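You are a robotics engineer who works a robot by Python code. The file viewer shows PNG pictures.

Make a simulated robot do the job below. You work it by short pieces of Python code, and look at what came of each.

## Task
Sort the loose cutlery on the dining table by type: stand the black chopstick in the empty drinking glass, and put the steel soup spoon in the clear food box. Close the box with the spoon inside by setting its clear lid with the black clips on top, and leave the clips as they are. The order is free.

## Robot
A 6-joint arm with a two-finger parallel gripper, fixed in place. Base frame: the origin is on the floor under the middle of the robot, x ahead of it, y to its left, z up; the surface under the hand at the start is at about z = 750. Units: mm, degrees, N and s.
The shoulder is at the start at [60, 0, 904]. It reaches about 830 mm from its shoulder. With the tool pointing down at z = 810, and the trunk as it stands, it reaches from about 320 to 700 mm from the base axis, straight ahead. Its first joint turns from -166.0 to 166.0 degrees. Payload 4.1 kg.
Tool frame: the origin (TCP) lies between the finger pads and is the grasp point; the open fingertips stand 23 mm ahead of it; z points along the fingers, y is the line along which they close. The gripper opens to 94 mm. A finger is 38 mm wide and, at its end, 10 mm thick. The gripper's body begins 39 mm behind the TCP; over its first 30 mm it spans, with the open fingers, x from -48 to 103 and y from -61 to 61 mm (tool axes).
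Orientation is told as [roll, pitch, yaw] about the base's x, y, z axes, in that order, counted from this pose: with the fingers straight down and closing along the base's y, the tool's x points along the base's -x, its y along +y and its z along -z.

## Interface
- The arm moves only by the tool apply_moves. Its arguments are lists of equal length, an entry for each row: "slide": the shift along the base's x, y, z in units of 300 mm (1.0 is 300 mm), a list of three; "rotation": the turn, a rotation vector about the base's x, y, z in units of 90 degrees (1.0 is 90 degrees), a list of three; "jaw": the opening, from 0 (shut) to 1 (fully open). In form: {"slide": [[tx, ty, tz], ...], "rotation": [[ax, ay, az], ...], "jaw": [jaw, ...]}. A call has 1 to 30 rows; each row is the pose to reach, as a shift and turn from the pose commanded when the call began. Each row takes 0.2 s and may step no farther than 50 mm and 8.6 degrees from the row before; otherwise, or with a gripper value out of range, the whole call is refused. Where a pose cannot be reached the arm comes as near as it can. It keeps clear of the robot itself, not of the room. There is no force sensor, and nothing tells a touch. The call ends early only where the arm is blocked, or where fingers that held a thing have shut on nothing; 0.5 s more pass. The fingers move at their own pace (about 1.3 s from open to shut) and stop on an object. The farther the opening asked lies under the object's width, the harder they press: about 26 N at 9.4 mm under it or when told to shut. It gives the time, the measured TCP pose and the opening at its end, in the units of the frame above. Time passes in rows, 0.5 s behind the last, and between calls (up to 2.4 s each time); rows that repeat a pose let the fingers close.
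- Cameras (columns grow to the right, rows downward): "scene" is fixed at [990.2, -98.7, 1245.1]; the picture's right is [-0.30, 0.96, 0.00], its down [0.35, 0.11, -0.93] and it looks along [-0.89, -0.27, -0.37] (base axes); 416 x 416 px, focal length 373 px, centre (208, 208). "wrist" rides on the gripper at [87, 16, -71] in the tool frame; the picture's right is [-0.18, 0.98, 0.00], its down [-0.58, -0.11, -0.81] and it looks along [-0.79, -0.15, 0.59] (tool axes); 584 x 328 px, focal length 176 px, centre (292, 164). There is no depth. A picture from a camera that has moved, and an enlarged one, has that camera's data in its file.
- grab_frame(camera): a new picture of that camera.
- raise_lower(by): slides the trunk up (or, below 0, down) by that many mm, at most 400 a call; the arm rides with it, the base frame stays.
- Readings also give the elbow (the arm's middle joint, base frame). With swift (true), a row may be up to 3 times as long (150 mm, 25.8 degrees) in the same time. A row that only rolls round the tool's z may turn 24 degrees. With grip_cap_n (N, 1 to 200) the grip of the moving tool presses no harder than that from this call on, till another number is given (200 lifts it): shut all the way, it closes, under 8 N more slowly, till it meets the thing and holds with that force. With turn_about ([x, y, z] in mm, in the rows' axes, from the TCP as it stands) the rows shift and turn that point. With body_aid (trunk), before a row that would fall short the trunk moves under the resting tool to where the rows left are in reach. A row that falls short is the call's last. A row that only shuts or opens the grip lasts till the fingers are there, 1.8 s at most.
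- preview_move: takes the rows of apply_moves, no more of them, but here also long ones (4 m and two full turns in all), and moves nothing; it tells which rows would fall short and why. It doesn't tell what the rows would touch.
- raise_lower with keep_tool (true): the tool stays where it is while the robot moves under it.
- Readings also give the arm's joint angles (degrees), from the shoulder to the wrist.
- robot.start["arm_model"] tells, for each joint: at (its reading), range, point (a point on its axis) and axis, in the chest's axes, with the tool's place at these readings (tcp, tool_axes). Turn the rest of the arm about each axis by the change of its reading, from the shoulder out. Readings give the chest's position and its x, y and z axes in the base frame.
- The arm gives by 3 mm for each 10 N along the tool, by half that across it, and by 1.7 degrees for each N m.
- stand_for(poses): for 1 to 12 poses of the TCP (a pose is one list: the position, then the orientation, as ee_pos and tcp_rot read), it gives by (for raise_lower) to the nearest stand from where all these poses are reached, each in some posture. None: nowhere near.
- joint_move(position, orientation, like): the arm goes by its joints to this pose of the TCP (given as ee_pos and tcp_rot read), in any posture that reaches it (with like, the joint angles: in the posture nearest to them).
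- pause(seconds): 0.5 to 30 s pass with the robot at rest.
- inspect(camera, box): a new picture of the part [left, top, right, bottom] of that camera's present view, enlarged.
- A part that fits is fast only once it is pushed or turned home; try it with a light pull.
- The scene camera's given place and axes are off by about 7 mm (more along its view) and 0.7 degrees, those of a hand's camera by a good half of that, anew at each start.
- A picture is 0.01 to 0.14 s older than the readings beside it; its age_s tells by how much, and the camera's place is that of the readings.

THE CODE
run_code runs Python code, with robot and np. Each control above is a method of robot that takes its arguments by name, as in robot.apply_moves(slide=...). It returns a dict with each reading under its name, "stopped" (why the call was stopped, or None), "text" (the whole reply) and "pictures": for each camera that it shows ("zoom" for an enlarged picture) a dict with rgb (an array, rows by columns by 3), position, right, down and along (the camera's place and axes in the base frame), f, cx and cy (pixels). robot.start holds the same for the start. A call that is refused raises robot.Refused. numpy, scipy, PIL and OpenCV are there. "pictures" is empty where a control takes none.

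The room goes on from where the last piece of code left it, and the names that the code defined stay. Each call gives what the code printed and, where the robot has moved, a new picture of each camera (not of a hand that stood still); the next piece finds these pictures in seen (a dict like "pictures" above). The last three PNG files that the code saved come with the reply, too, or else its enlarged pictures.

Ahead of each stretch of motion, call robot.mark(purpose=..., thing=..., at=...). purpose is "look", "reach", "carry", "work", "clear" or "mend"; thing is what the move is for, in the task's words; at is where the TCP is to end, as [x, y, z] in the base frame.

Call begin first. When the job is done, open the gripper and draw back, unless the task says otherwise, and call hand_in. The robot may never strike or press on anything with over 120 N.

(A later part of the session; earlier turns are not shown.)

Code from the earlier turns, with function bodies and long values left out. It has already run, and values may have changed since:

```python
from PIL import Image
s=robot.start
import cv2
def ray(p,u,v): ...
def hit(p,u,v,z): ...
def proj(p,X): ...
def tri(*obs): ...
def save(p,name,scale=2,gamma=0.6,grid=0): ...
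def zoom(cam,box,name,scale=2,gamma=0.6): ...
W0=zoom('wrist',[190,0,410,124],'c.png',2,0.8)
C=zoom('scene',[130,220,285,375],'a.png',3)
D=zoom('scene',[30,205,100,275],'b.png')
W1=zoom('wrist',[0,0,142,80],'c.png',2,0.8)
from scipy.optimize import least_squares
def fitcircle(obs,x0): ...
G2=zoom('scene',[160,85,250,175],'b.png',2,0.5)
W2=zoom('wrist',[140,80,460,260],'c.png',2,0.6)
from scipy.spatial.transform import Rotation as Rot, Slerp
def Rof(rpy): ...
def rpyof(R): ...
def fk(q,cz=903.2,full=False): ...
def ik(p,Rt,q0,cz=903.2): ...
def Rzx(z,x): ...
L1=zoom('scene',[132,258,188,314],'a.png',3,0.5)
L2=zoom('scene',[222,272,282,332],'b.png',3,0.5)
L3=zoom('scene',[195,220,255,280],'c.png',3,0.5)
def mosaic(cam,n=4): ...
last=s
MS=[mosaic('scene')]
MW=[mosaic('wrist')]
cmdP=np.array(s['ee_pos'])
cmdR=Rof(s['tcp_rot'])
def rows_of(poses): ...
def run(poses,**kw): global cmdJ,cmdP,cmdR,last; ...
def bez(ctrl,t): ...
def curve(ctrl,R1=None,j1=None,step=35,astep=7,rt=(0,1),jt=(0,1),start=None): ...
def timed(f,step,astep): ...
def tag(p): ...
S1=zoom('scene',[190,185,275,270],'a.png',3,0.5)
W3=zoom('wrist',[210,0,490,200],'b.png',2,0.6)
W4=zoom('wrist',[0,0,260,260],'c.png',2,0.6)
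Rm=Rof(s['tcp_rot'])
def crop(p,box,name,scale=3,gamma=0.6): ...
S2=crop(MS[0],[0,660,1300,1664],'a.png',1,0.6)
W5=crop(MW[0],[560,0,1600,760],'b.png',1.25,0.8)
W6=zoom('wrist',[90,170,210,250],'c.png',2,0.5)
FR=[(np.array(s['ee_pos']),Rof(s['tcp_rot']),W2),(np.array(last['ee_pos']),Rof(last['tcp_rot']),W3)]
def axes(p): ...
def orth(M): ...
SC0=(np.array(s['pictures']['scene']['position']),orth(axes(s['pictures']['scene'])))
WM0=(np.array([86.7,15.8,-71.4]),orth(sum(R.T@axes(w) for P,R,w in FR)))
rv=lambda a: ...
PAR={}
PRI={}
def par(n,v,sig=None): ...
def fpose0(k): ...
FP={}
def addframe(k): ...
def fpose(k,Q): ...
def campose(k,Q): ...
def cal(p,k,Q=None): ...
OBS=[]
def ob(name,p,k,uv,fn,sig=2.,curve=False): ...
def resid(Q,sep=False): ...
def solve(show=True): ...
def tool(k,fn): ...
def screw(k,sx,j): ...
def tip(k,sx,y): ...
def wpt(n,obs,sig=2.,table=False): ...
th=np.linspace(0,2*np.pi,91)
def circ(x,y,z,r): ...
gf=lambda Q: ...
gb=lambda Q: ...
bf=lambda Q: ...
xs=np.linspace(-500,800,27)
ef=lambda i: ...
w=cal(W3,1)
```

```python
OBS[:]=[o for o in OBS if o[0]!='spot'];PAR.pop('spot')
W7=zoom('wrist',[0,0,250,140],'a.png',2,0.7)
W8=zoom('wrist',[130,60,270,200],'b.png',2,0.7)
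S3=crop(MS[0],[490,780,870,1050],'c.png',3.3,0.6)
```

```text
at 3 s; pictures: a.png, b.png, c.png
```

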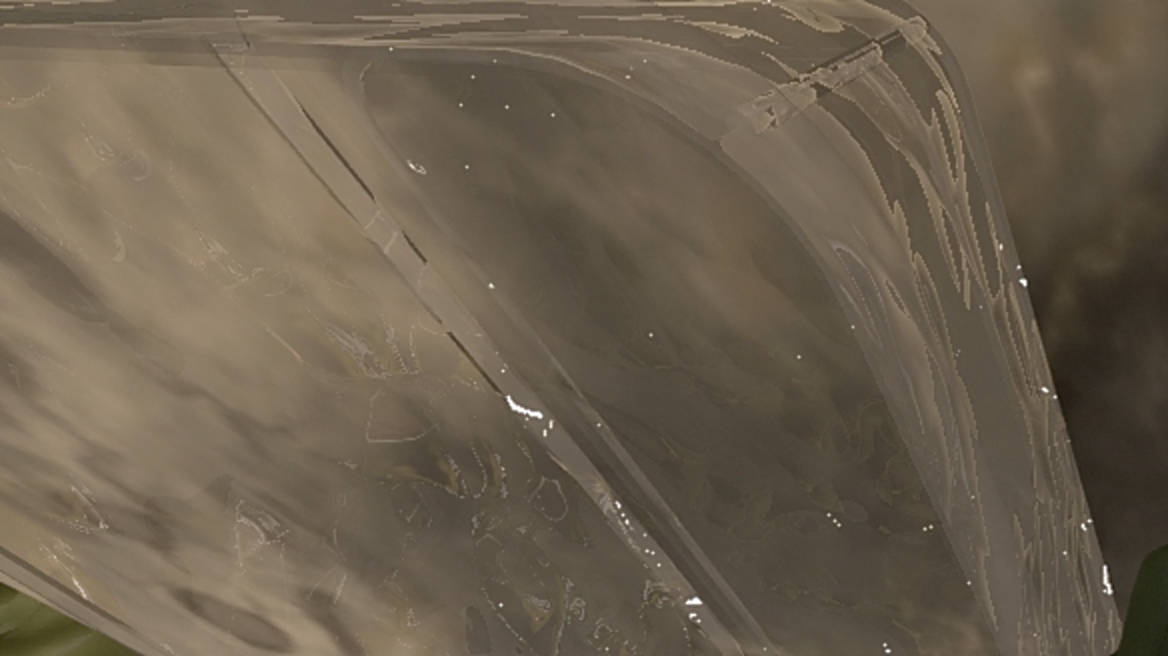

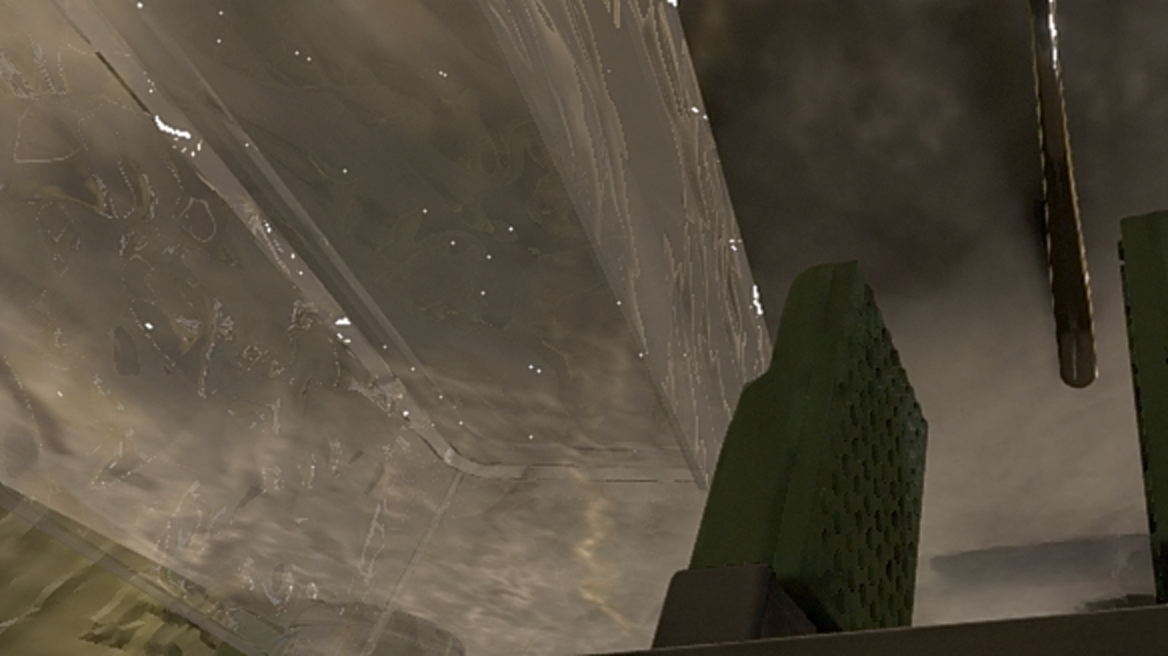

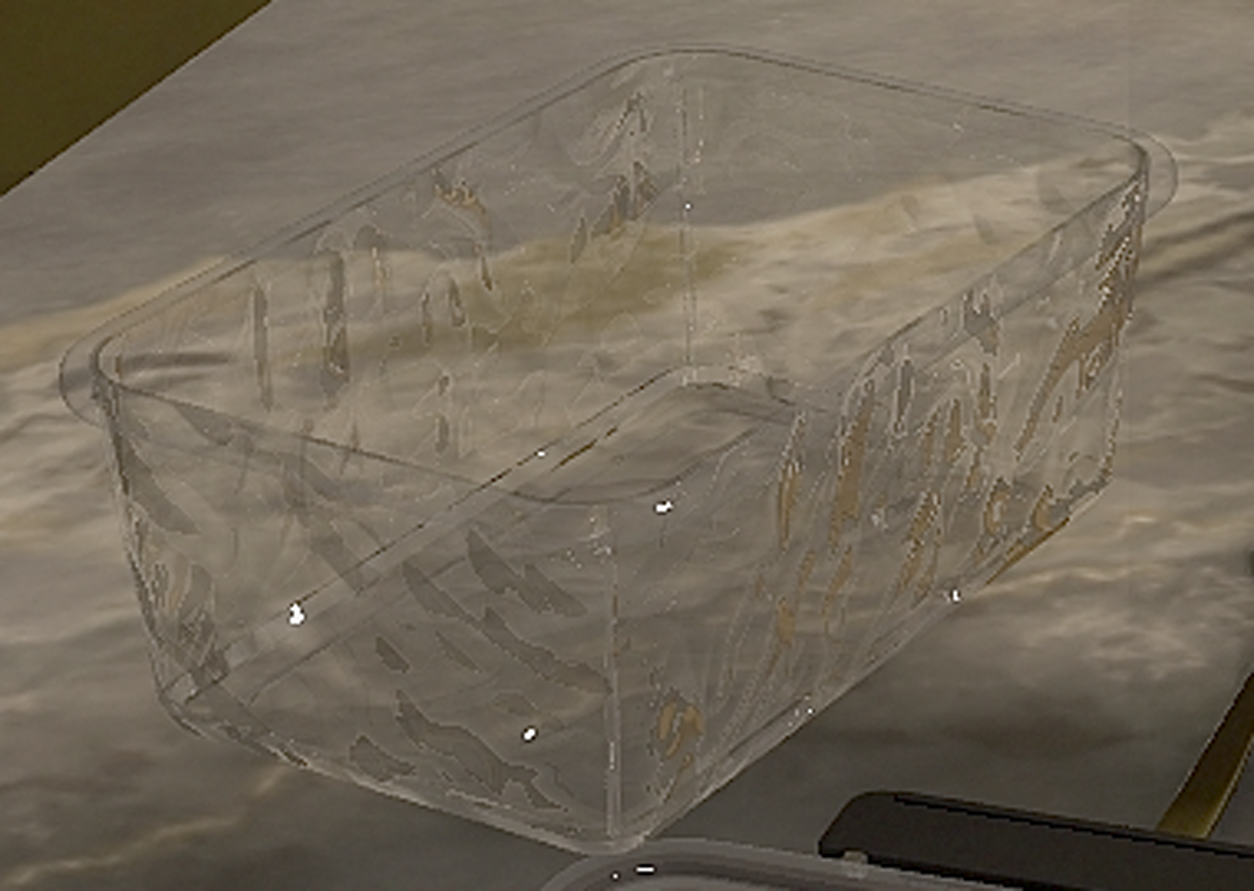

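```python
def rrect(x,y,z,yaw,a,b,r,off=0):
    a,b,r=a+off,b+off,r+off;pts=[]
    for i,(sx,sy) in enumerate([(1,1),(-1,1),(-1,-1),(1,-1)]):
        t=np.radians(np.linspace(90*i,90*i+90,13));pts.append(np.c_[sx*(a-r)+r*np.cos(t),sy*(b-r)+r*np.sin(t)])
    out=[]
    for i in range(4):
        out.append(pts[i]);out.append(np.linspace(pts[i][-1],pts[(i+1)%4][0],8)[1:-1])
    q=np.vstack(out+[pts[0][:1]]);return np.c_[q,0*q[:,0]]@rv([0,0,yaw]).T+[x,y,z]
par('box',[80,-495,828,-12,112,70,22]);par('fl',[6])
bi=lambda Q:rrect(*Q['box']);bo=lambda Q:rrect(*Q['box'],Q['fl'][0])
ob('bi',S3,'s',[(104,345),(245,265),(430,165),(600,74),(690,51),(760,58),(950,100),(1100,133),(1140,165),(1060,232),(890,343),(690,472),(600,498),(520,493),(400,463),(250,423),(130,390)],bi,3,True)
ob('bi',W7,1,[(0,60),(200,66),(420,60),(540,68),(640,105),(720,158),(800,245),(870,360),(940,510),(990,640)],bi,4,True)
ob('bi',W8,1,[(478,0),(560,185),(640,360),(698,487)],bi,4,True)
ob('bo',S3,'s',[(58,385),(80,342),(220,262),(420,158),(600,63),(690,43),(780,53),(1100,122),(1150,137),(1179,178)],bo,3,True)
ob('bo',W6,1,[(100,73),(250,158),(400,245),(500,293),(600,323),(700,338)],bo,4,True)
solve(False)
for a in resid(PAR,True)[-5:]:print(*a)
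def draw(p,k,curves,name):
    im=p['rgb'].copy();q=cal(p,k)
    for i,c in enumerate(curves):
        c=np.array(c,float);c=c[(c-q['position'])@q['along']>10]
        cv2.polylines(im,[np.round((proj(q,c)-.5)*16).astype(np.int32)],False,[(255,0,0),(0,255,0),(0,160,255),(255,255,0)][i%4],1,cv2.LINE_AA,4)
    Image.fromarray(im).save(name)
draw(S3,'s',[bi(PAR),bo(PAR)],'a.png');draw(W4,1,[bi(PAR),bo(PAR)],'b.png')
w=cal(W3,1)
for uv,h in [((411,175),12),((418,260),9),((428,350),6),((437,466),2)]:print(hit(w,*uv,PAR['zt'][0]+h))
print(hit(cal(S1,'s'),575,655,PAR['zt'][0]+10))
```

```text
sc [ 4.62  0.03  4.69  0.25 -0.34  0.34] +- [3.14 1.87 2.18 0.1  0.09 0.13]
wm [-0.65  1.52 -0.14  0.11  0.23  0.11] +- [0.48 0.28 0.65 0.09 0.14 0.17]
f0 [-0.16  0.1  -1.08  0.02  0.06 -0.04] +- [0.51 0.47 1.15 0.08 0.11 0.1 ]
f1 [ 0.13 -0.1   0.7   0.01 -0.02  0.01] +- [0.51 0.48 0.99 0.08 0.09 0.09]
screw [ 25.55  38.93  21.31 -47.99] +- [0.48 0.25 0.2  0.61]
tip [17.47 22.55] +- [0.31 0.49]
zt [751.49] +- [1.47]
pin0 [ 449.23 -370.69  811.94] +- [1.43 1.11 1.6 ]
pin1 [ 449.72 -228.85  812.3 ] +- [1.43 1.07 1.64]
pin2 [ 339.06 -420.89  809.3 ] +- [1.11 1.06 1.59]
pin3 [ 400.18 -420.5   811.42] +- [1.36 1.24 1.62]
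pin4 [ 406.13 -176.98  811.47] +- [1.29 1.14 1.66]
ch0 [ 106.9  -213.23  757.28] +- [0.92 0.85 1.3 ]
ch1 [ 106.7  -207.21  757.51] +- [0.93 0.91 1.31]
neck [  56.88 -343.81  764.98] +- [1.09 1.09 1.5 ]
stick [ 623.51 -358.85] +- [2.05 1.43]
streak [ 464.29 -646.61] +- [2.39 2.73]
glass [ 297.97 -703.34  841.9    39.7 ] +- [1.44 1.59 1.35 0.29]
gb [34.43] +- [1.03]
bowl [ 368.44 -299.99  805.84   56.82] +- [1.2  0.84 1.69 0.52]
edge [-151.75 -746.46    0.11] +- [1.29 2.19 0.16]
box [  99.41 -489.27  835.16  -12.02  109.1    69.81   20.19] +- [0.86 0.81 1.23 0.31 0.57 0.48 1.21]
fl [6.99] +- [0.8]
bi s [ 0.3 -1.5 -2.1 -1.8 -1.4 -3.6 -2.  -0.9  3.3 -3.9 -2.   1.5  5.5  1.7
 -0.4 -0.5  0.3]
bi 1 [ 8.1  7.5 -5.7 -3.7 -1.5 -1.1  2.7 -4.4 -4.9  4.3]
bi 1 [-1.7  2.8  3.7  4.4]
bo s [-8.8  5.3  1.9  4.   4.2  0.9 -0.3  1.1  1.2 -8.4]
bo 1 [-6.3 -1.9  0.7  4.5  2.1 -1.5]
[  60.4 -343.4  763.5]
[  85.1 -345.2  760.5]
[ 119.3 -346.7  757.5]
[ 182.5 -351.1  753.5]
[  -3.4 -345.2  761.5]
at 3 s; pictures: a.png, b.png
```

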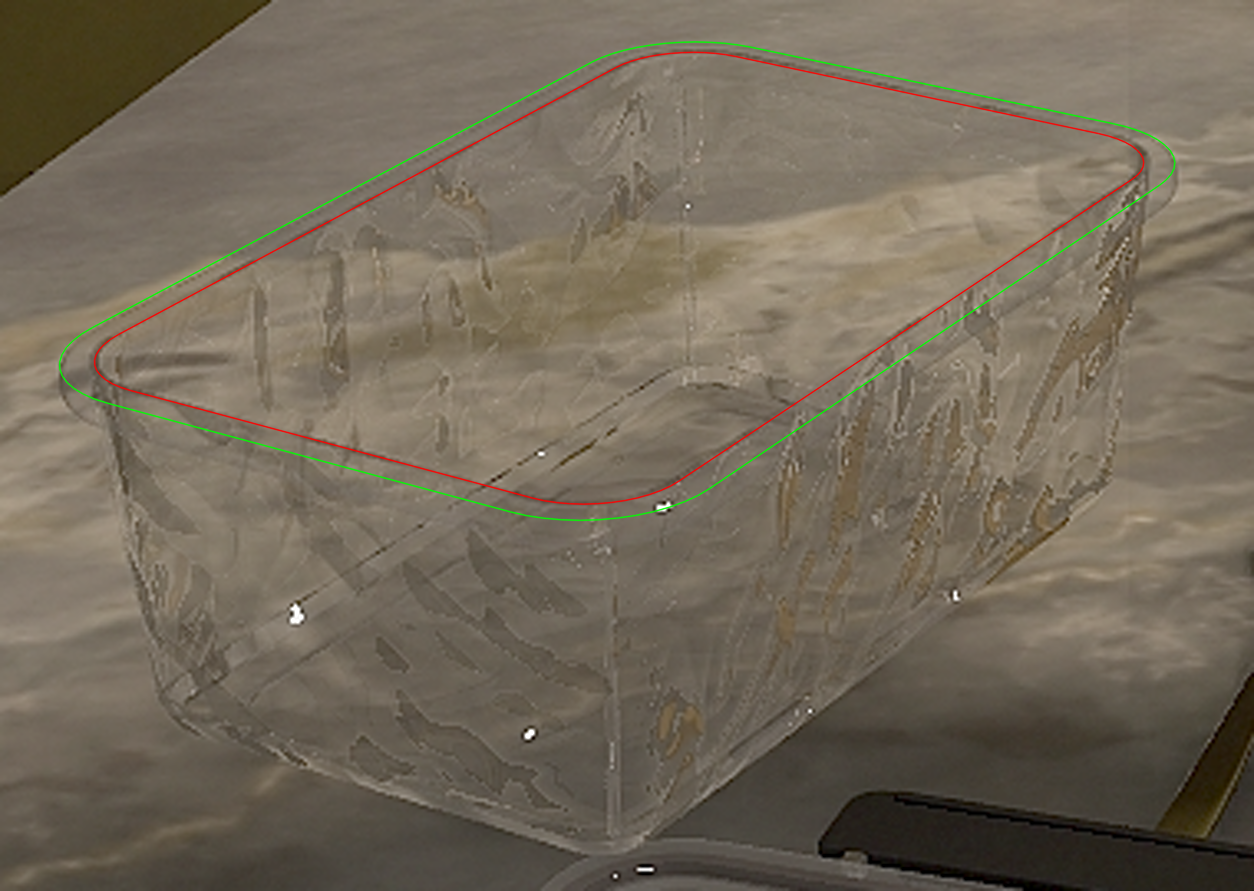

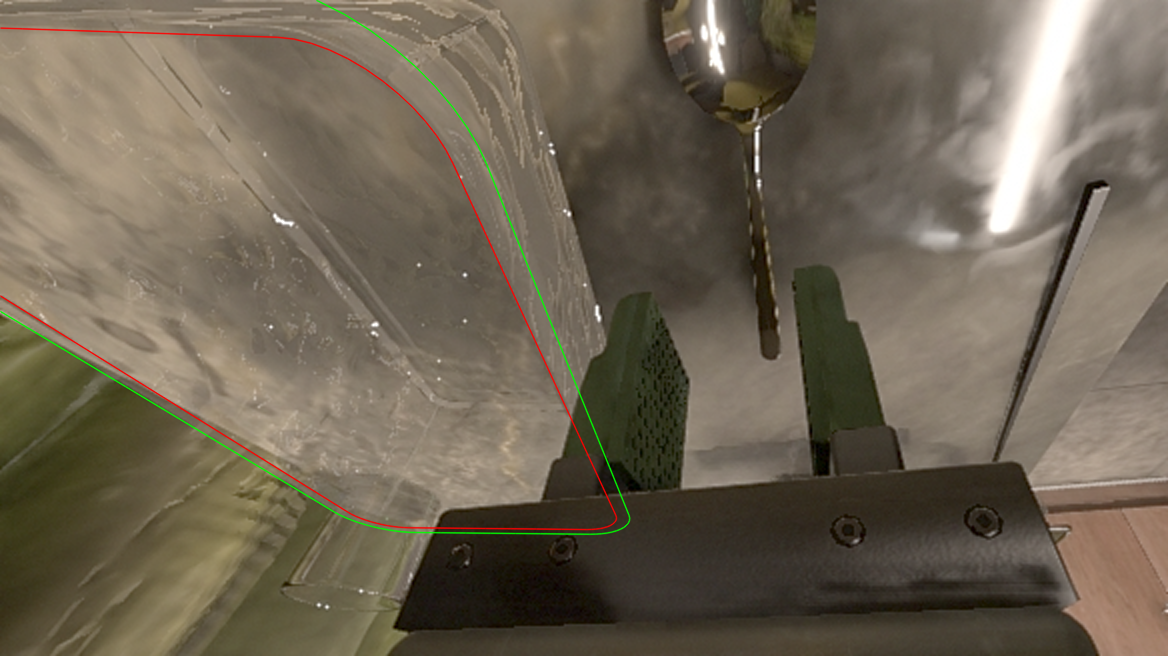

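```python
Pn,Rn=fpose(1,PAR);print(Pn,rpyof(Rn),fpose(0,PAR)[0])
off=np.array([0.8,-1.0,0.3])
def snap(n=4):
    MS.append(mosaic('scene',n));MW.append(mosaic('wrist',n));FR.append((np.array(last['ee_pos']),Rof(last['tcp_rot']),MW[-1]));k=len(FR)-1;addframe(k);print('frame',k,FP[k][0],rpyof(FP[k][1]));return k
T=np.array([87,-345.3,776.5])
robot.mark(purpose='reach',thing='steel soup spoon',at=T.tolist())
run(curve([T-off+[0,0,50],T-off],Rof([0,0,-3]),0.32,step=28))
k=snap()
S4=zoom('scene',[185,200,260,275],'a.png',2.5,0.5);W9=zoom('wrist',[150,0,440,200],'b.png',2,0.6)
```

```text
[  81.2 -352.7  861. ] [0.2 0.3 0.3] [ 353.4 -307.1 1099.8]
time_s: 4.4
ee_pos: [87.4, -343.8, 777.1]
tcp_rot: [-0.2, 0.2, -3.0]
opening: 29.5
joint angles: [85.4, 13.9, 0.0, 128.3, -0.3, 37.7, -82.3]
elbow: [70.0, -109.8, 1197.1]
joints allow a turn about the tool's z of: [250.0, -90.0]
trunk travel left (down, up): [-334.0, 256.0]
chest position: [-0.7, -0.6, 903.2]
chest axes: [[1.0, 0.0, 0.0], [0.0, 1.0, 0.0001], [0.0, -0.0001, 1.0]]
stopped None cmd [  86.2 -344.3  776.2] [ 0.  0. -3.]
frame 2 [  87.9 -344.4  776.8] [-0.1  0.2 -2.9]
at 4 s; pictures: scene, wrist, a.png, b.png
```

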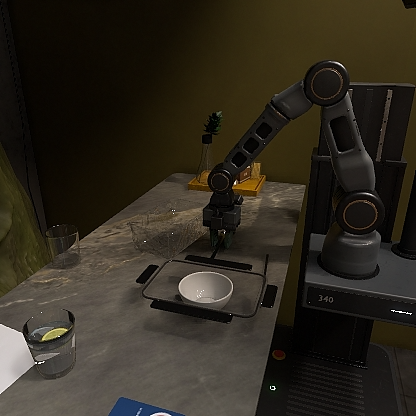

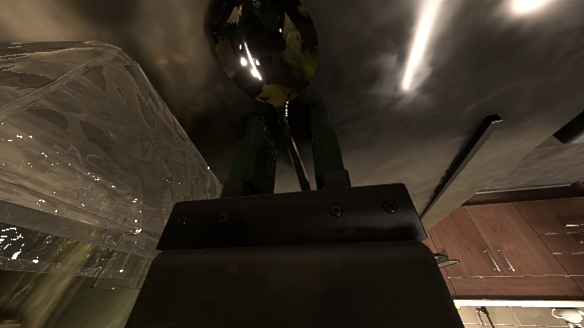

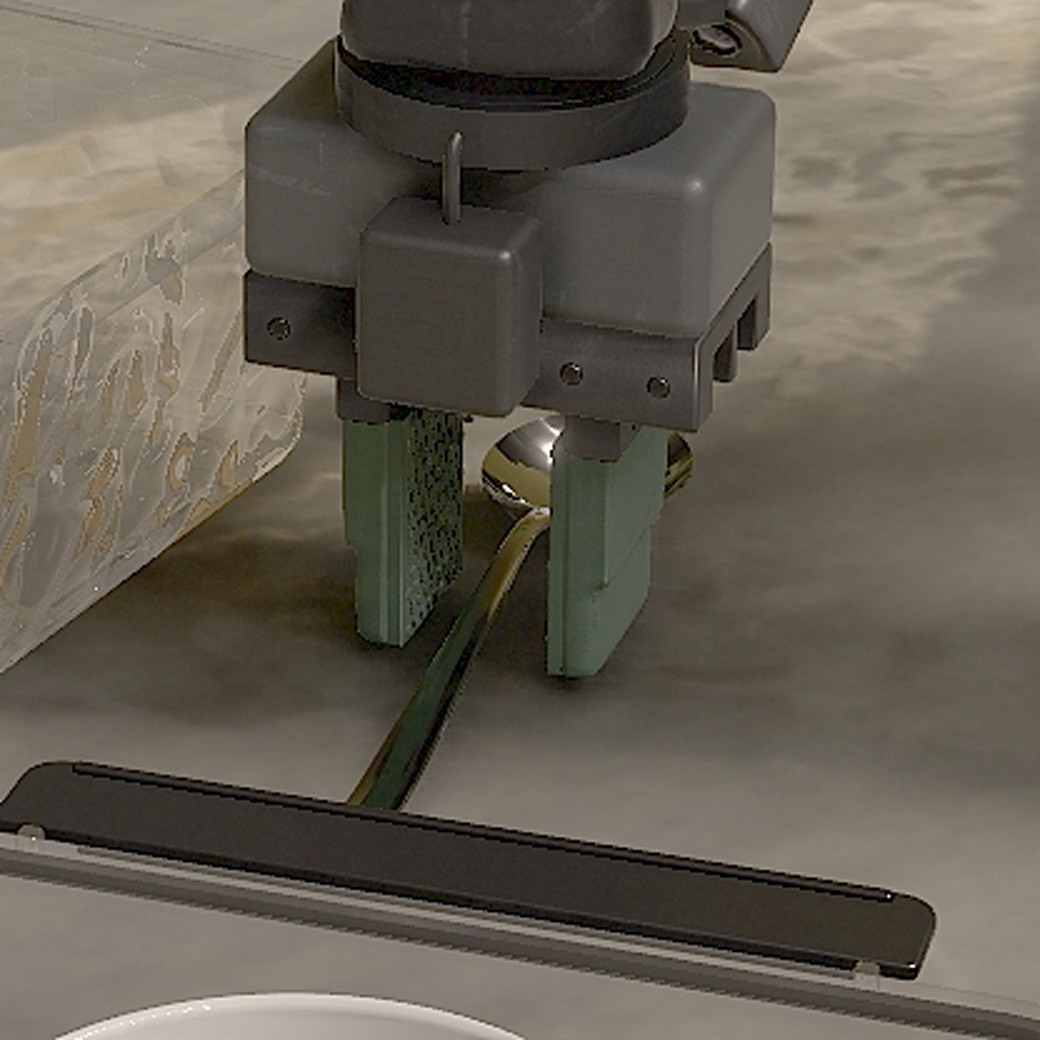

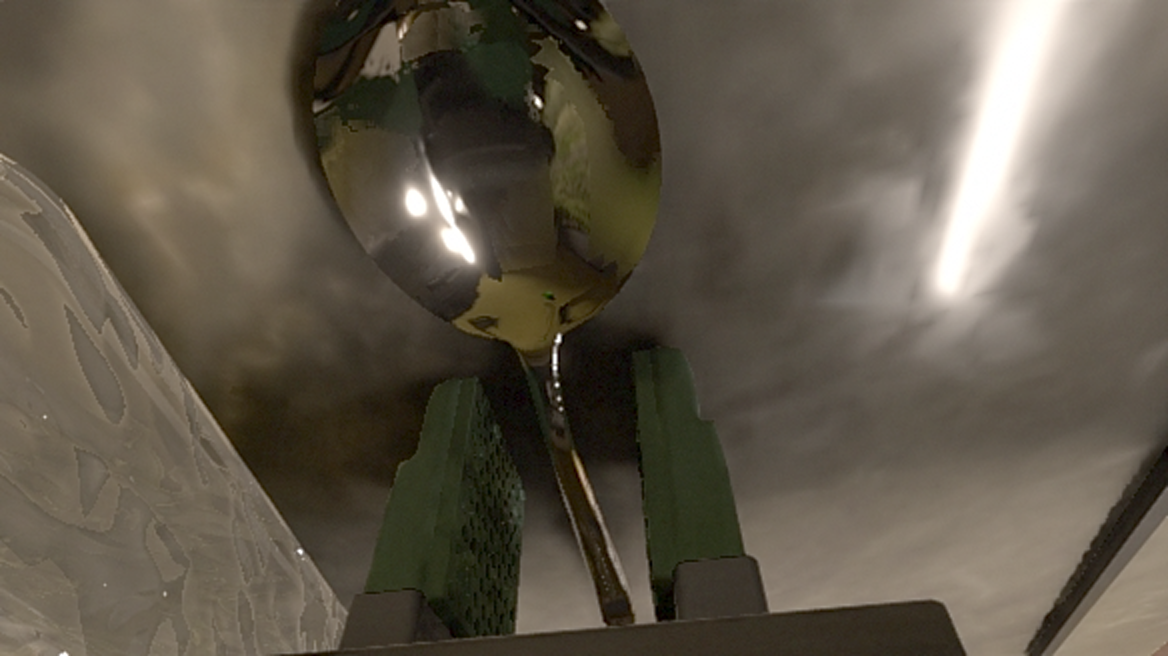

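```python
W10=zoom('wrist',[415,240,485,280],'a.png',2,0.6)
W11=zoom('wrist',[380,100,560,230],'b.png',2,0.6)
W12=zoom('wrist',[0,160,240,295],'c.png',2,0.6)
```

```text
at 4 s; pictures: a.png, b.png, c.png
```

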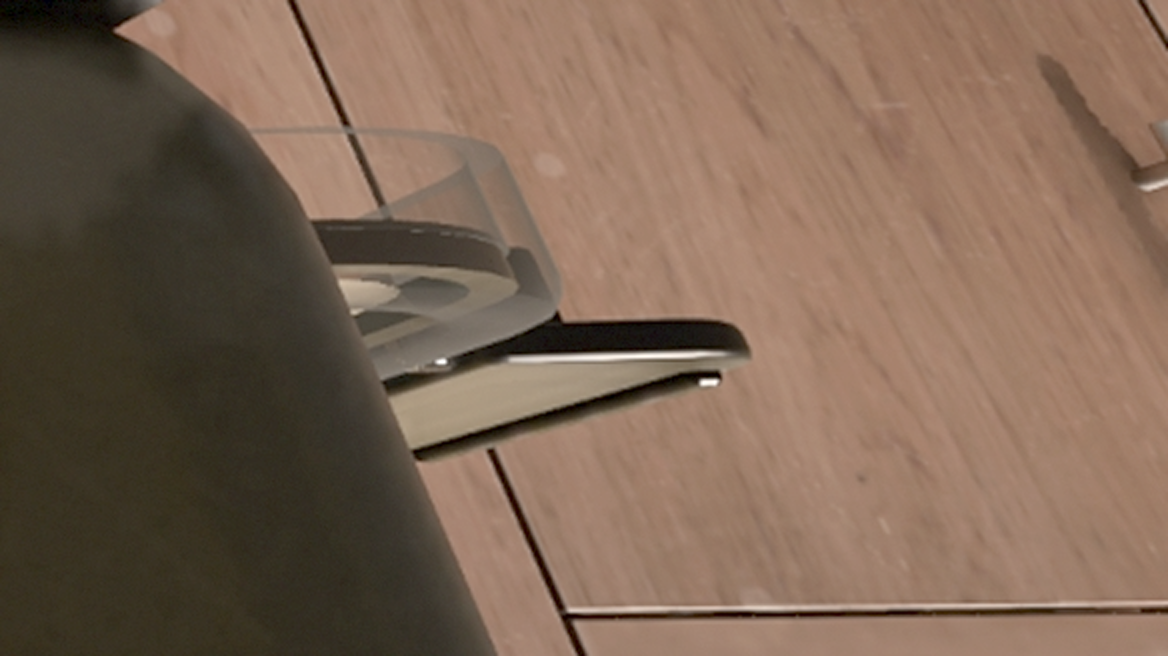

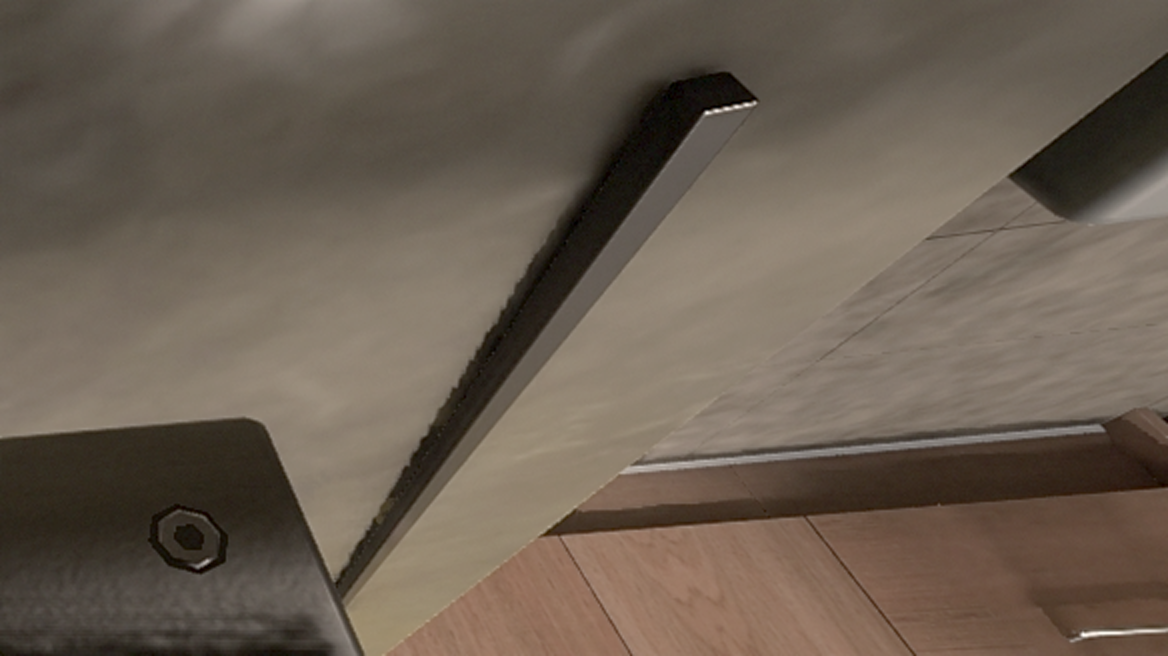

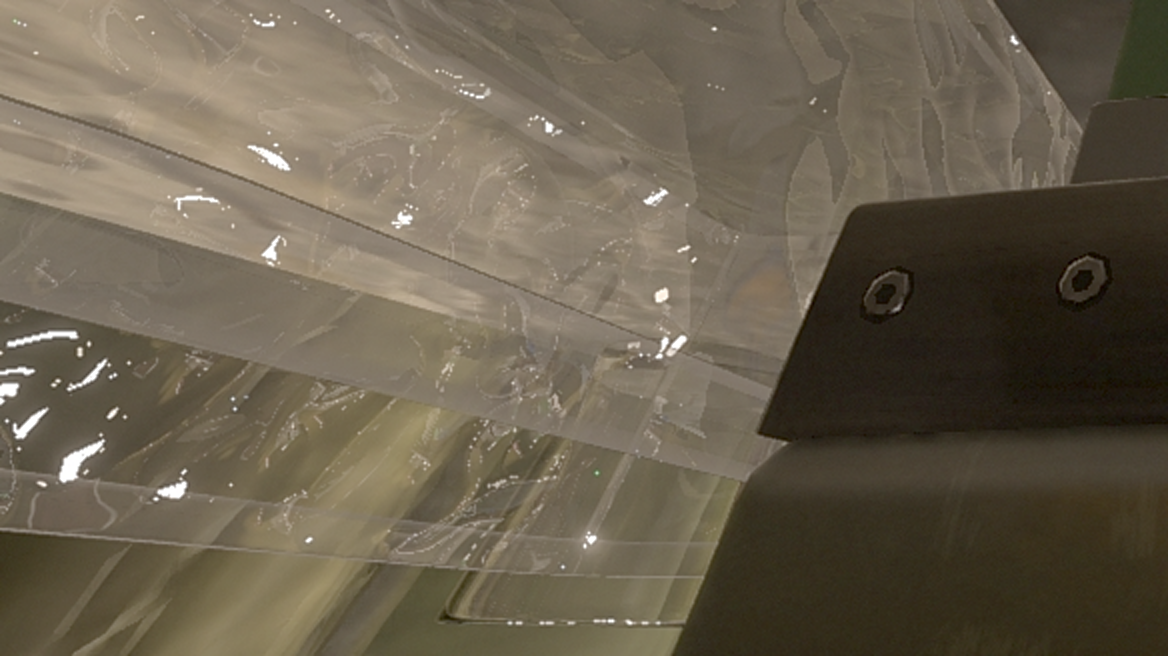

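```python
ob('ch0',W11,2,(703,115),lambda Q:Q['ch0']);ob('ch1',W11,2,(759,103),lambda Q:Q['ch1'])
ob('ch1b',W11,2,(725,71),lambda Q:np.r_[Q['ch1'][:2],Q['zt']],3)
for j,uv in [(0,(278,328)),(2,(571,373)),(3,(658,386))]:ob('scr',S4,'s',uv,screw(2,-1,j))
ob('e0',W11,2,[(1010,174),(620,474),(385,655)],ef(0),2,True)
r=run([(cmdP,cmdR,0.0)])
if 2<r['opening']<12:
    off=np.array([1.0,-0.6,0.5])
    robot.mark(purpose='carry',thing='steel soup spoon',at=[98,-489,782])
    T=np.array([98,-489,895.])
    run(curve([cmdP+[0,0,100],cmdP+[0,0,150],T-off+[0,0,45],T-off],Rof([0,0,-11.7]),step=30,rt=(.3,.9)))
    k=snap()
    S5=zoom('scene',[120,165,230,275],'a.png',2.5,0.5);W13=zoom('wrist',[100,0,500,225],'b.png',2,0.7)
```

```text
time_s: 5.4
ee_pos: [87.4, -343.7, 777.0]
tcp_rot: [-0.1, 0.2, -3.0]
opening: 6.0
joint angles: [85.4, 13.9, 0.0, 128.3, -0.3, 37.7, -82.3]
elbow: [70.0, -109.8, 1197.1]
joints allow a turn about the tool's z of: [250.0, -90.0]
trunk travel left (down, up): [-334.0, 256.0]
chest position: [-0.7, -0.5, 903.2]
chest axes: [[1.0, 0.0, 0.0], [0.0, 1.0, 0.0], [0.0, 0.0, 1.0]]
stopped None cmd [  86.2 -344.3  776.2] [ 0.  0. -3.]
time_s: 8.0
ee_pos: [97.1, -488.9, 895.0]
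tcp_rot: [0.1, 0.2, -11.7]
opening: 6.0
joint angles: [85.7, 25.3, 0.0, 87.7, 0.0, 67.2, -74.0]
elbow: [69.8, -166.0, 1171.7]
joints allow a turn about the tool's z of: [240.0, -90.0]
trunk travel left (down, up): [-334.0, 256.0]
chest position: [-0.7, -0.6, 903.2]
chest axes: [[1.0, 0.0, 0.0], [0.0, 1.0, 0.0001], [0.0, -0.0001, 1.0]]
stopped None cmd [  97.  -488.4  894.5] [  0.    0.  -11.7]
frame 3 [  97.7 -488.7  895.1] [  0.1   0.1 -11.6]
at 8 s; pictures: scene, wrist, a.png, b.png
```

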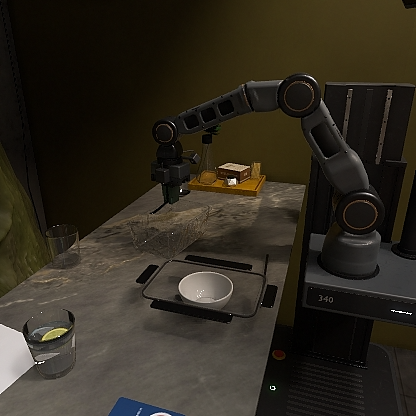

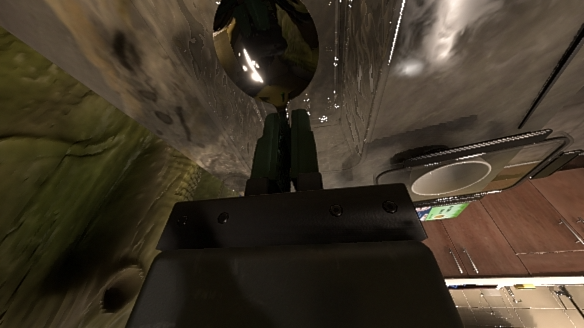

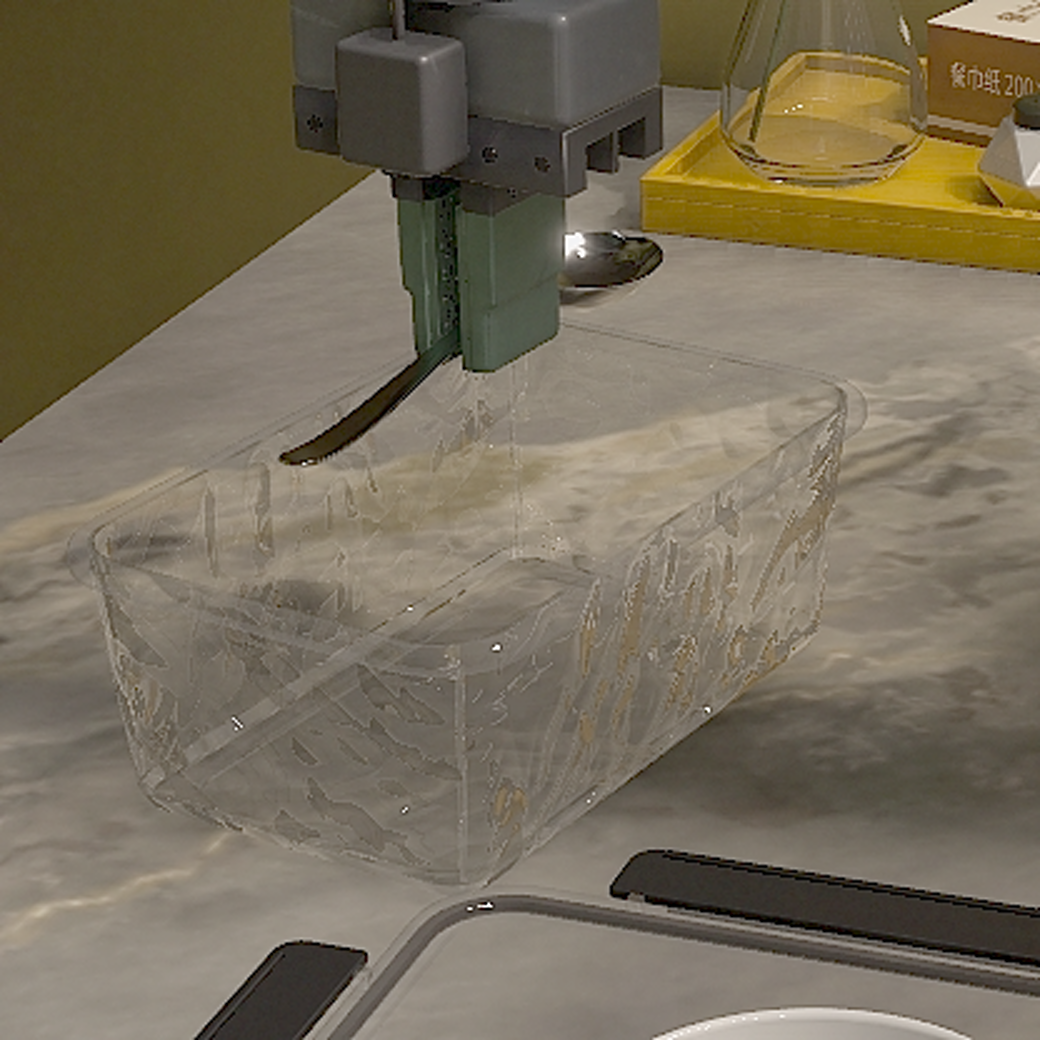

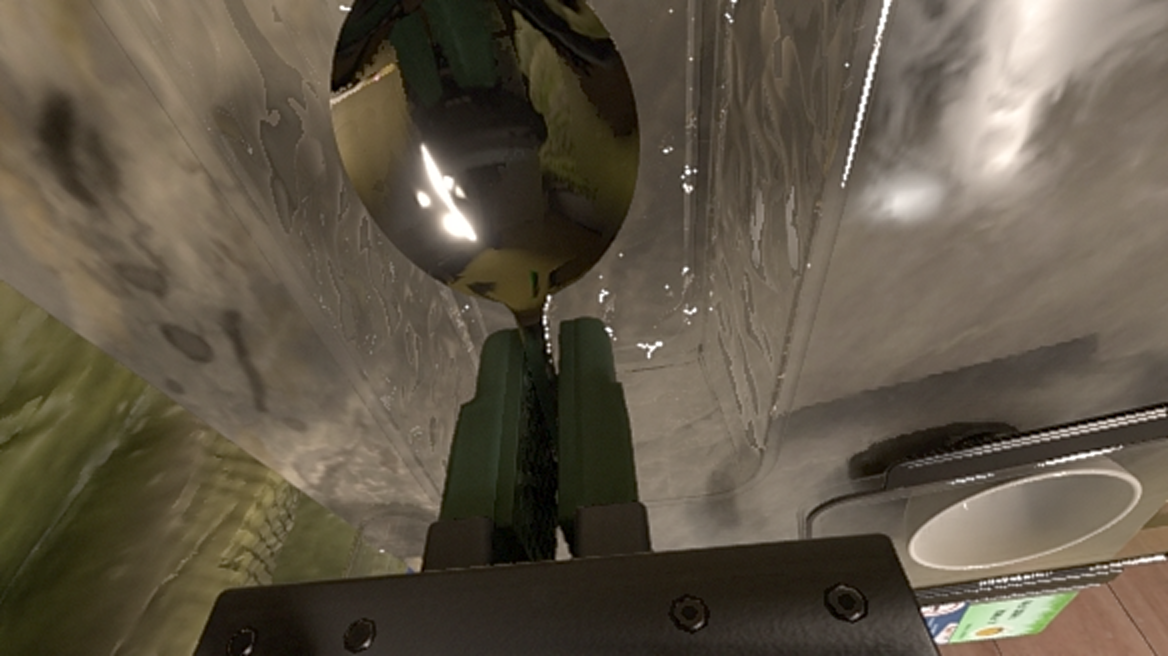

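```python
W14=zoom('wrist',[364,105,584,229],'a.png',2.3,0.6)
W15=zoom('wrist',[290,60,450,200],'b.png',2,0.7)
W16=zoom('wrist',[100,30,270,200],'c.png',2,0.7)
```

```text
at 8 s; pictures: a.png, b.png, c.png
```

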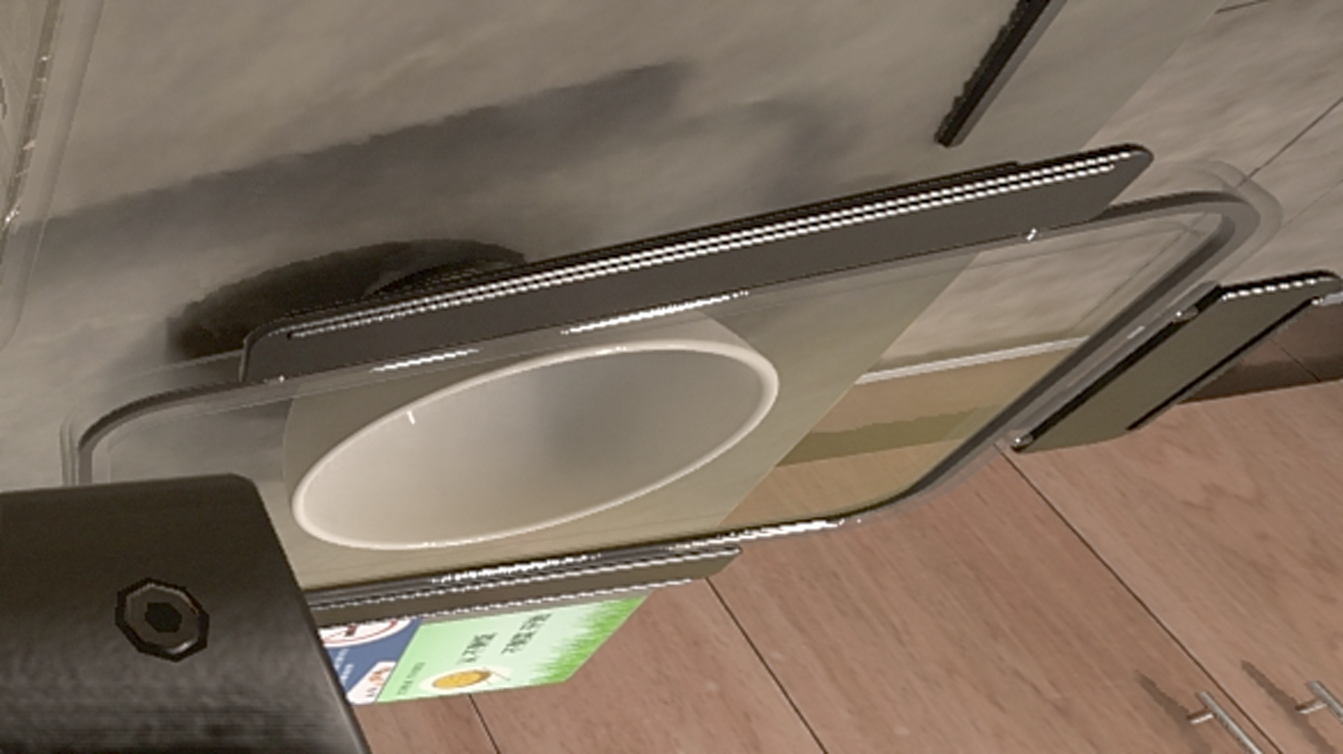

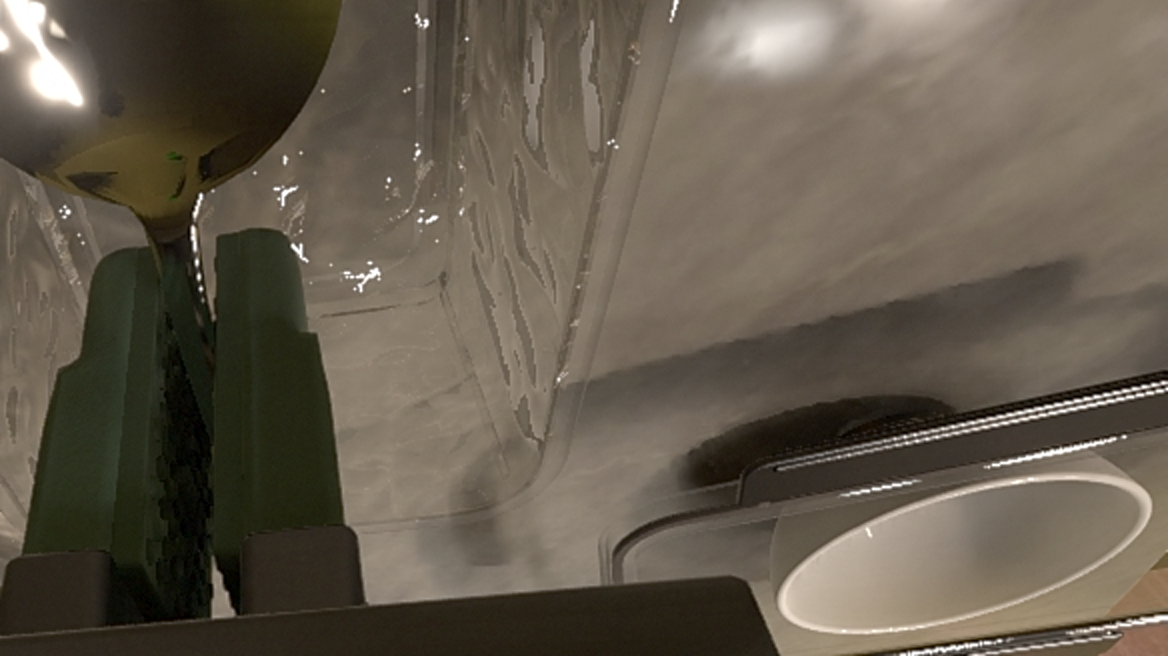

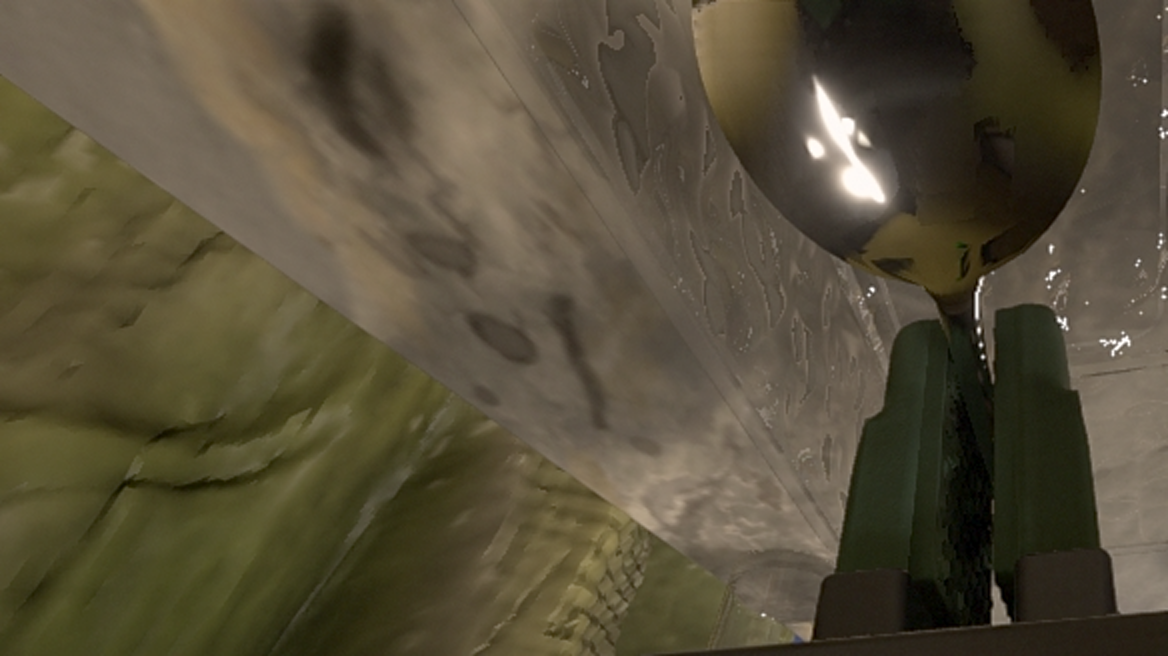

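```python
def drop(*ns):
    OBS[:]=[o for o in OBS if o[0] not in ns]
    for n in ns:PAR.pop(n,None);PRI.pop(n,None)
drop('pin0','pin1','pin2','pin3','pin4','bo')
for j,uv in [(0,(315,123)),(2,(490,154)),(3,(542,164))]:ob('scr',S5,'s',uv,screw(3,-1,j))
par('lid',[369,-299,811,0,0,0],[50,50,50,.5,.5,10]);par('pins',[80,71,30.5,121]);par('lo',[79,118,28,0,-11])
def LT(Q,X,n='lid'): return np.asarray(X,float)@rv(Q[n][3:]).T+Q[n][:3]
def pin(sx,sy,short,n='lid'): return lambda Q:LT(Q,[sx*Q['pins'][2*short],sy*Q['pins'][2*short+1],0],n)
for a,obs in [((1,-1,0),[(L1,'s',(583,942)),(W0,0,(430,431))]),((1,1,0),[(L2,'s',(157,882)),(W0,0,(794,364))]),((-1,1,0),[(L3,'s',(1093,1045)),(W14,3,(1030,235))]),((-1,-1,0),[(S4,'s',(32,840)),(W14,3,(275,379))]),((-1,-1,1),[(L1,'s',(585,235)),(W0,0,(177,121))]),((1,-1,1),[(L1,'s',(322,548)),(W0,0,(258,328))]),((-1,1,1),[(L2,'s',(912,305)),(W14,3,(1180,313)),(W10,2,(428,358))]),((1,1,1),[(L2,'s',(807,662)),(W0,0,(952,175))])]:
    for p,k,uv in obs:ob('pin%s'%(a,),p,k,uv,pin(*a),6 if p is W10 else 3)
lt=lambda Q,n='lid':LT(Q,rrect(0,0,Q['lo'][3],0,*Q['lo'][:3]),n);lb=lambda Q,n='lid':LT(Q,rrect(0,0,Q['lo'][4],0,*Q['lo'][:3]),n)
ob('lb',W10,2,[(250,128),(400,129),(470,138),(500,152)],lb,4,True);ob('lt',W10,2,[(561,295),(540,322),(470,348),(400,372)],lt,4,True)
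ob('lb',L2,'s',[(250,1005),(400,1030),(520,1040),(640,1018),(720,960)],lb,5,True);ob('lt',L2,'s',[(870,47),(925,90),(948,150)],lt,5,True)
ob('lt',L1,'s',[(640,160),(730,70),(800,35),(950,12),(1100,28),(182,760),(210,690),(260,625)],lt,5,True);ob('lb',L1,'s',[(190,870),(230,935),(300,968)],lb,6,True)
ob('bowl',W14,3,[(293,508),(420,549),(600,511),(720,452),(778,385),(670,340),(500,373),(360,440)],bf,4,True)
ob('bi',W15,3,[(641,10),(607,160),(575,290),(548,420),(532,475),(490,503),(400,519)],bi,3,True)
par('fl',[6,-5]);bo=lambda Q:rrect(*(Q['box']+[0,0,Q['fl'][1],0,0,0,0]),Q['fl'][0])
ob('bo',S3,'s',[(58,385),(80,342),(220,262),(420,158),(600,63),(690,43),(780,53),(1100,122),(1150,137),(1179,178)],bo,3,True)
ob('bo',W15,3,[(682,10),(640,180),(602,330),(568,450)],bo,3,True);ob('bo',W16,3,[(455,0),(600,215),(720,395),(820,545)],bo,3,True)
ob('e1',W16,3,[(0,75),(300,285),(600,497)],ef(1),3,True)
wpt('chtip',[(L2,'s',(806,741)),(W14,3,(951,145))],3)
wpt('spot2',[(S2,'s',(432,266)),(W16,3,(502,338)),(W7,1,(232,620))],3,True)
wpt('spot3',[(D,'s',(770,328)),(W16,3,(485,395))],3,True)
solve(False)
for a in resid(PAR,True):
    if np.abs(a[2]).max()>5:print(*a)
# spoon ends in the hand's mid plane
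P3,R3=fpose(3,PAR);c=cal(S5,'s')
def hitplane(p,u,v,P,n): d=ray(p,u,v);return p['position']+d*((P-p['position'])@n)/(d@n)
print('handle end',R3.T@(hit(c,293,464,P3[2]-23.3)-P3))
Bx=PAR['box'];toB=lambda X:rv([0,0,Bx[3]]).T@(X-Bx[:3])
c=cal(S3,'s');print('bottom',[toB(hit(c,*q,PAR['zt'][0]+2)) for q in [(300,770),(500,835),(800,725),(1000,575)]])
print([toB(hit(cal(W15,3),*q,PAR['zt'][0]+5)) for q in [(340,315),(420,303),(440,282)]])
draw(S3,'s',[bi(PAR),bo(PAR)],'a.png');draw(W13,3,[bi(PAR),bo(PAR)],'b.png');draw(W12,2,[bi(PAR),bo(PAR)],'c.png')
```

```text
sc [ 7.32  0.38  6.89  0.24 -0.43  0.31] +- [2.17 1.58 1.6  0.07 0.07 0.1 ]
wm [-0.08  1.5  -0.49  0.07  0.14  0.05] +- [0.33 0.2  0.61 0.07 0.09 0.12]
f0 [-0.09 -0.07 -0.55 -0.    0.06 -0.02] +- [0.48 0.44 0.65 0.07 0.1  0.08]
f1 [ 0.66 -0.01  0.36 -0.01 -0.01 -0.08] +- [0.55 0.36 0.38 0.07 0.09 0.1 ]
screw [ 25.75  39.1   21.43 -48.29] +- [0.39 0.19 0.17 0.59]
tip [17.56 22.57] +- [0.31 0.5 ]
zt [750.72] +- [0.77]
ch0 [ 108.34 -212.54  757.14] +- [0.73 0.61 0.76]
ch1 [ 107.79 -206.66  757.1 ] +- [0.7  0.62 0.75]
neck [  57.4  -343.63  764.3 ] +- [1.08 1.01 1.12]
stick [ 625.24 -359.32] +- [1.6  1.34]
streak [ 465.65 -647.98] +- [2.12 2.46]
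glass [ 298.83 -704.48  841.92   39.84] +- [1.04 1.1  0.82 0.27]
gb [34.04] +- [0.82]
bowl [ 369.15 -300.05  805.54   56.88] +- [1.02 0.7  0.92 0.39]
edge [-150.82 -748.28    0.07] +- [0.96 1.46 0.13]
box [  99.69 -489.62  835.02  -12.38  109.64   69.67   19.92] +- [0.61 0.52 0.7  0.22 0.49 0.35 1.11]
fl [ 7.59 -1.51] +- [0.46 0.5 ]
f2 [-0.41 -0.28  0.12  0.05 -0.04  0.04] +- [0.57 0.39 0.4  0.09 0.09 0.09]
f3 [-0.02  0.42 -0.09  0.03  0.03  0.04] +- [0.44 0.47 0.38 0.08 0.09 0.08]
lid [ 369.69 -300.25  810.45   -0.07   -0.31    0.16] +- [0.77 0.59 0.78 0.11 0.21 0.15]
pins [ 80.44  71.49  30.47 120.9 ] +- [0.47 0.27 0.32 0.38]
lo [ 80.47 120.12  25.7    0.61 -10.31] +- [0.78 0.54 1.49 0.28 0.35]
chtip [ 335.21 -187.76  752.8 ] +- [1.14 0.75 0.98]
spot2 [ 102.13 -700.92] +- [1.12 1.65]
spot3 [ 121.61 -735.95] +- [1.22 1.32]
tip 0 [-6.4  0.8]
tip 0 [-5.8  2.5]
tip 1 [-5.4  1.1]
glass 0 [ 0.4  1.6 -2.9 -0.8 -2.2 -6.8  3.1  0.2 -3.3 -3.7]
bi s [ 1.7 -0.6 -1.8 -2.1  0.7 -0.8  0.2  0.9  3.5 -5.4 -4.4 -2.   4.6  2.3
 -0.3 -1.  -0.6]
bi 1 [11.1  9.1 -5.7 -4.1 -1.  -0.3  3.3 -4.6 -5.8  2.9]
pin(-1, 1, 0) s [-3.6  6. ]
pin(-1, -1, 0) s [-5.   0.5]
pin(-1, -1, 1) s [  6.3 -14. ]
pin(1, -1, 1) s [ 0.7 -5. ]
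lb s [-0.4  2.7 10.5]
bowl 3 [ 0.1 -0.6 -0.2  2.3  1.  -2.2  1.4  7.2]
handle end [-98.1   2.5  23. ]
bottom [array([102.1, -18.4, -82.3]), array([103. ,  33.4, -82.3]), array([ 34.3,  60.3, -82.3]), array([-46.1,  60.7, -82.3])]
[array([103.2,  24.7, -79.3]), array([102.5,  51.1, -79.3]), array([ 94.7,  57.3, -79.3])]
at 8 s; pictures: a.png, b.png, c.png
```

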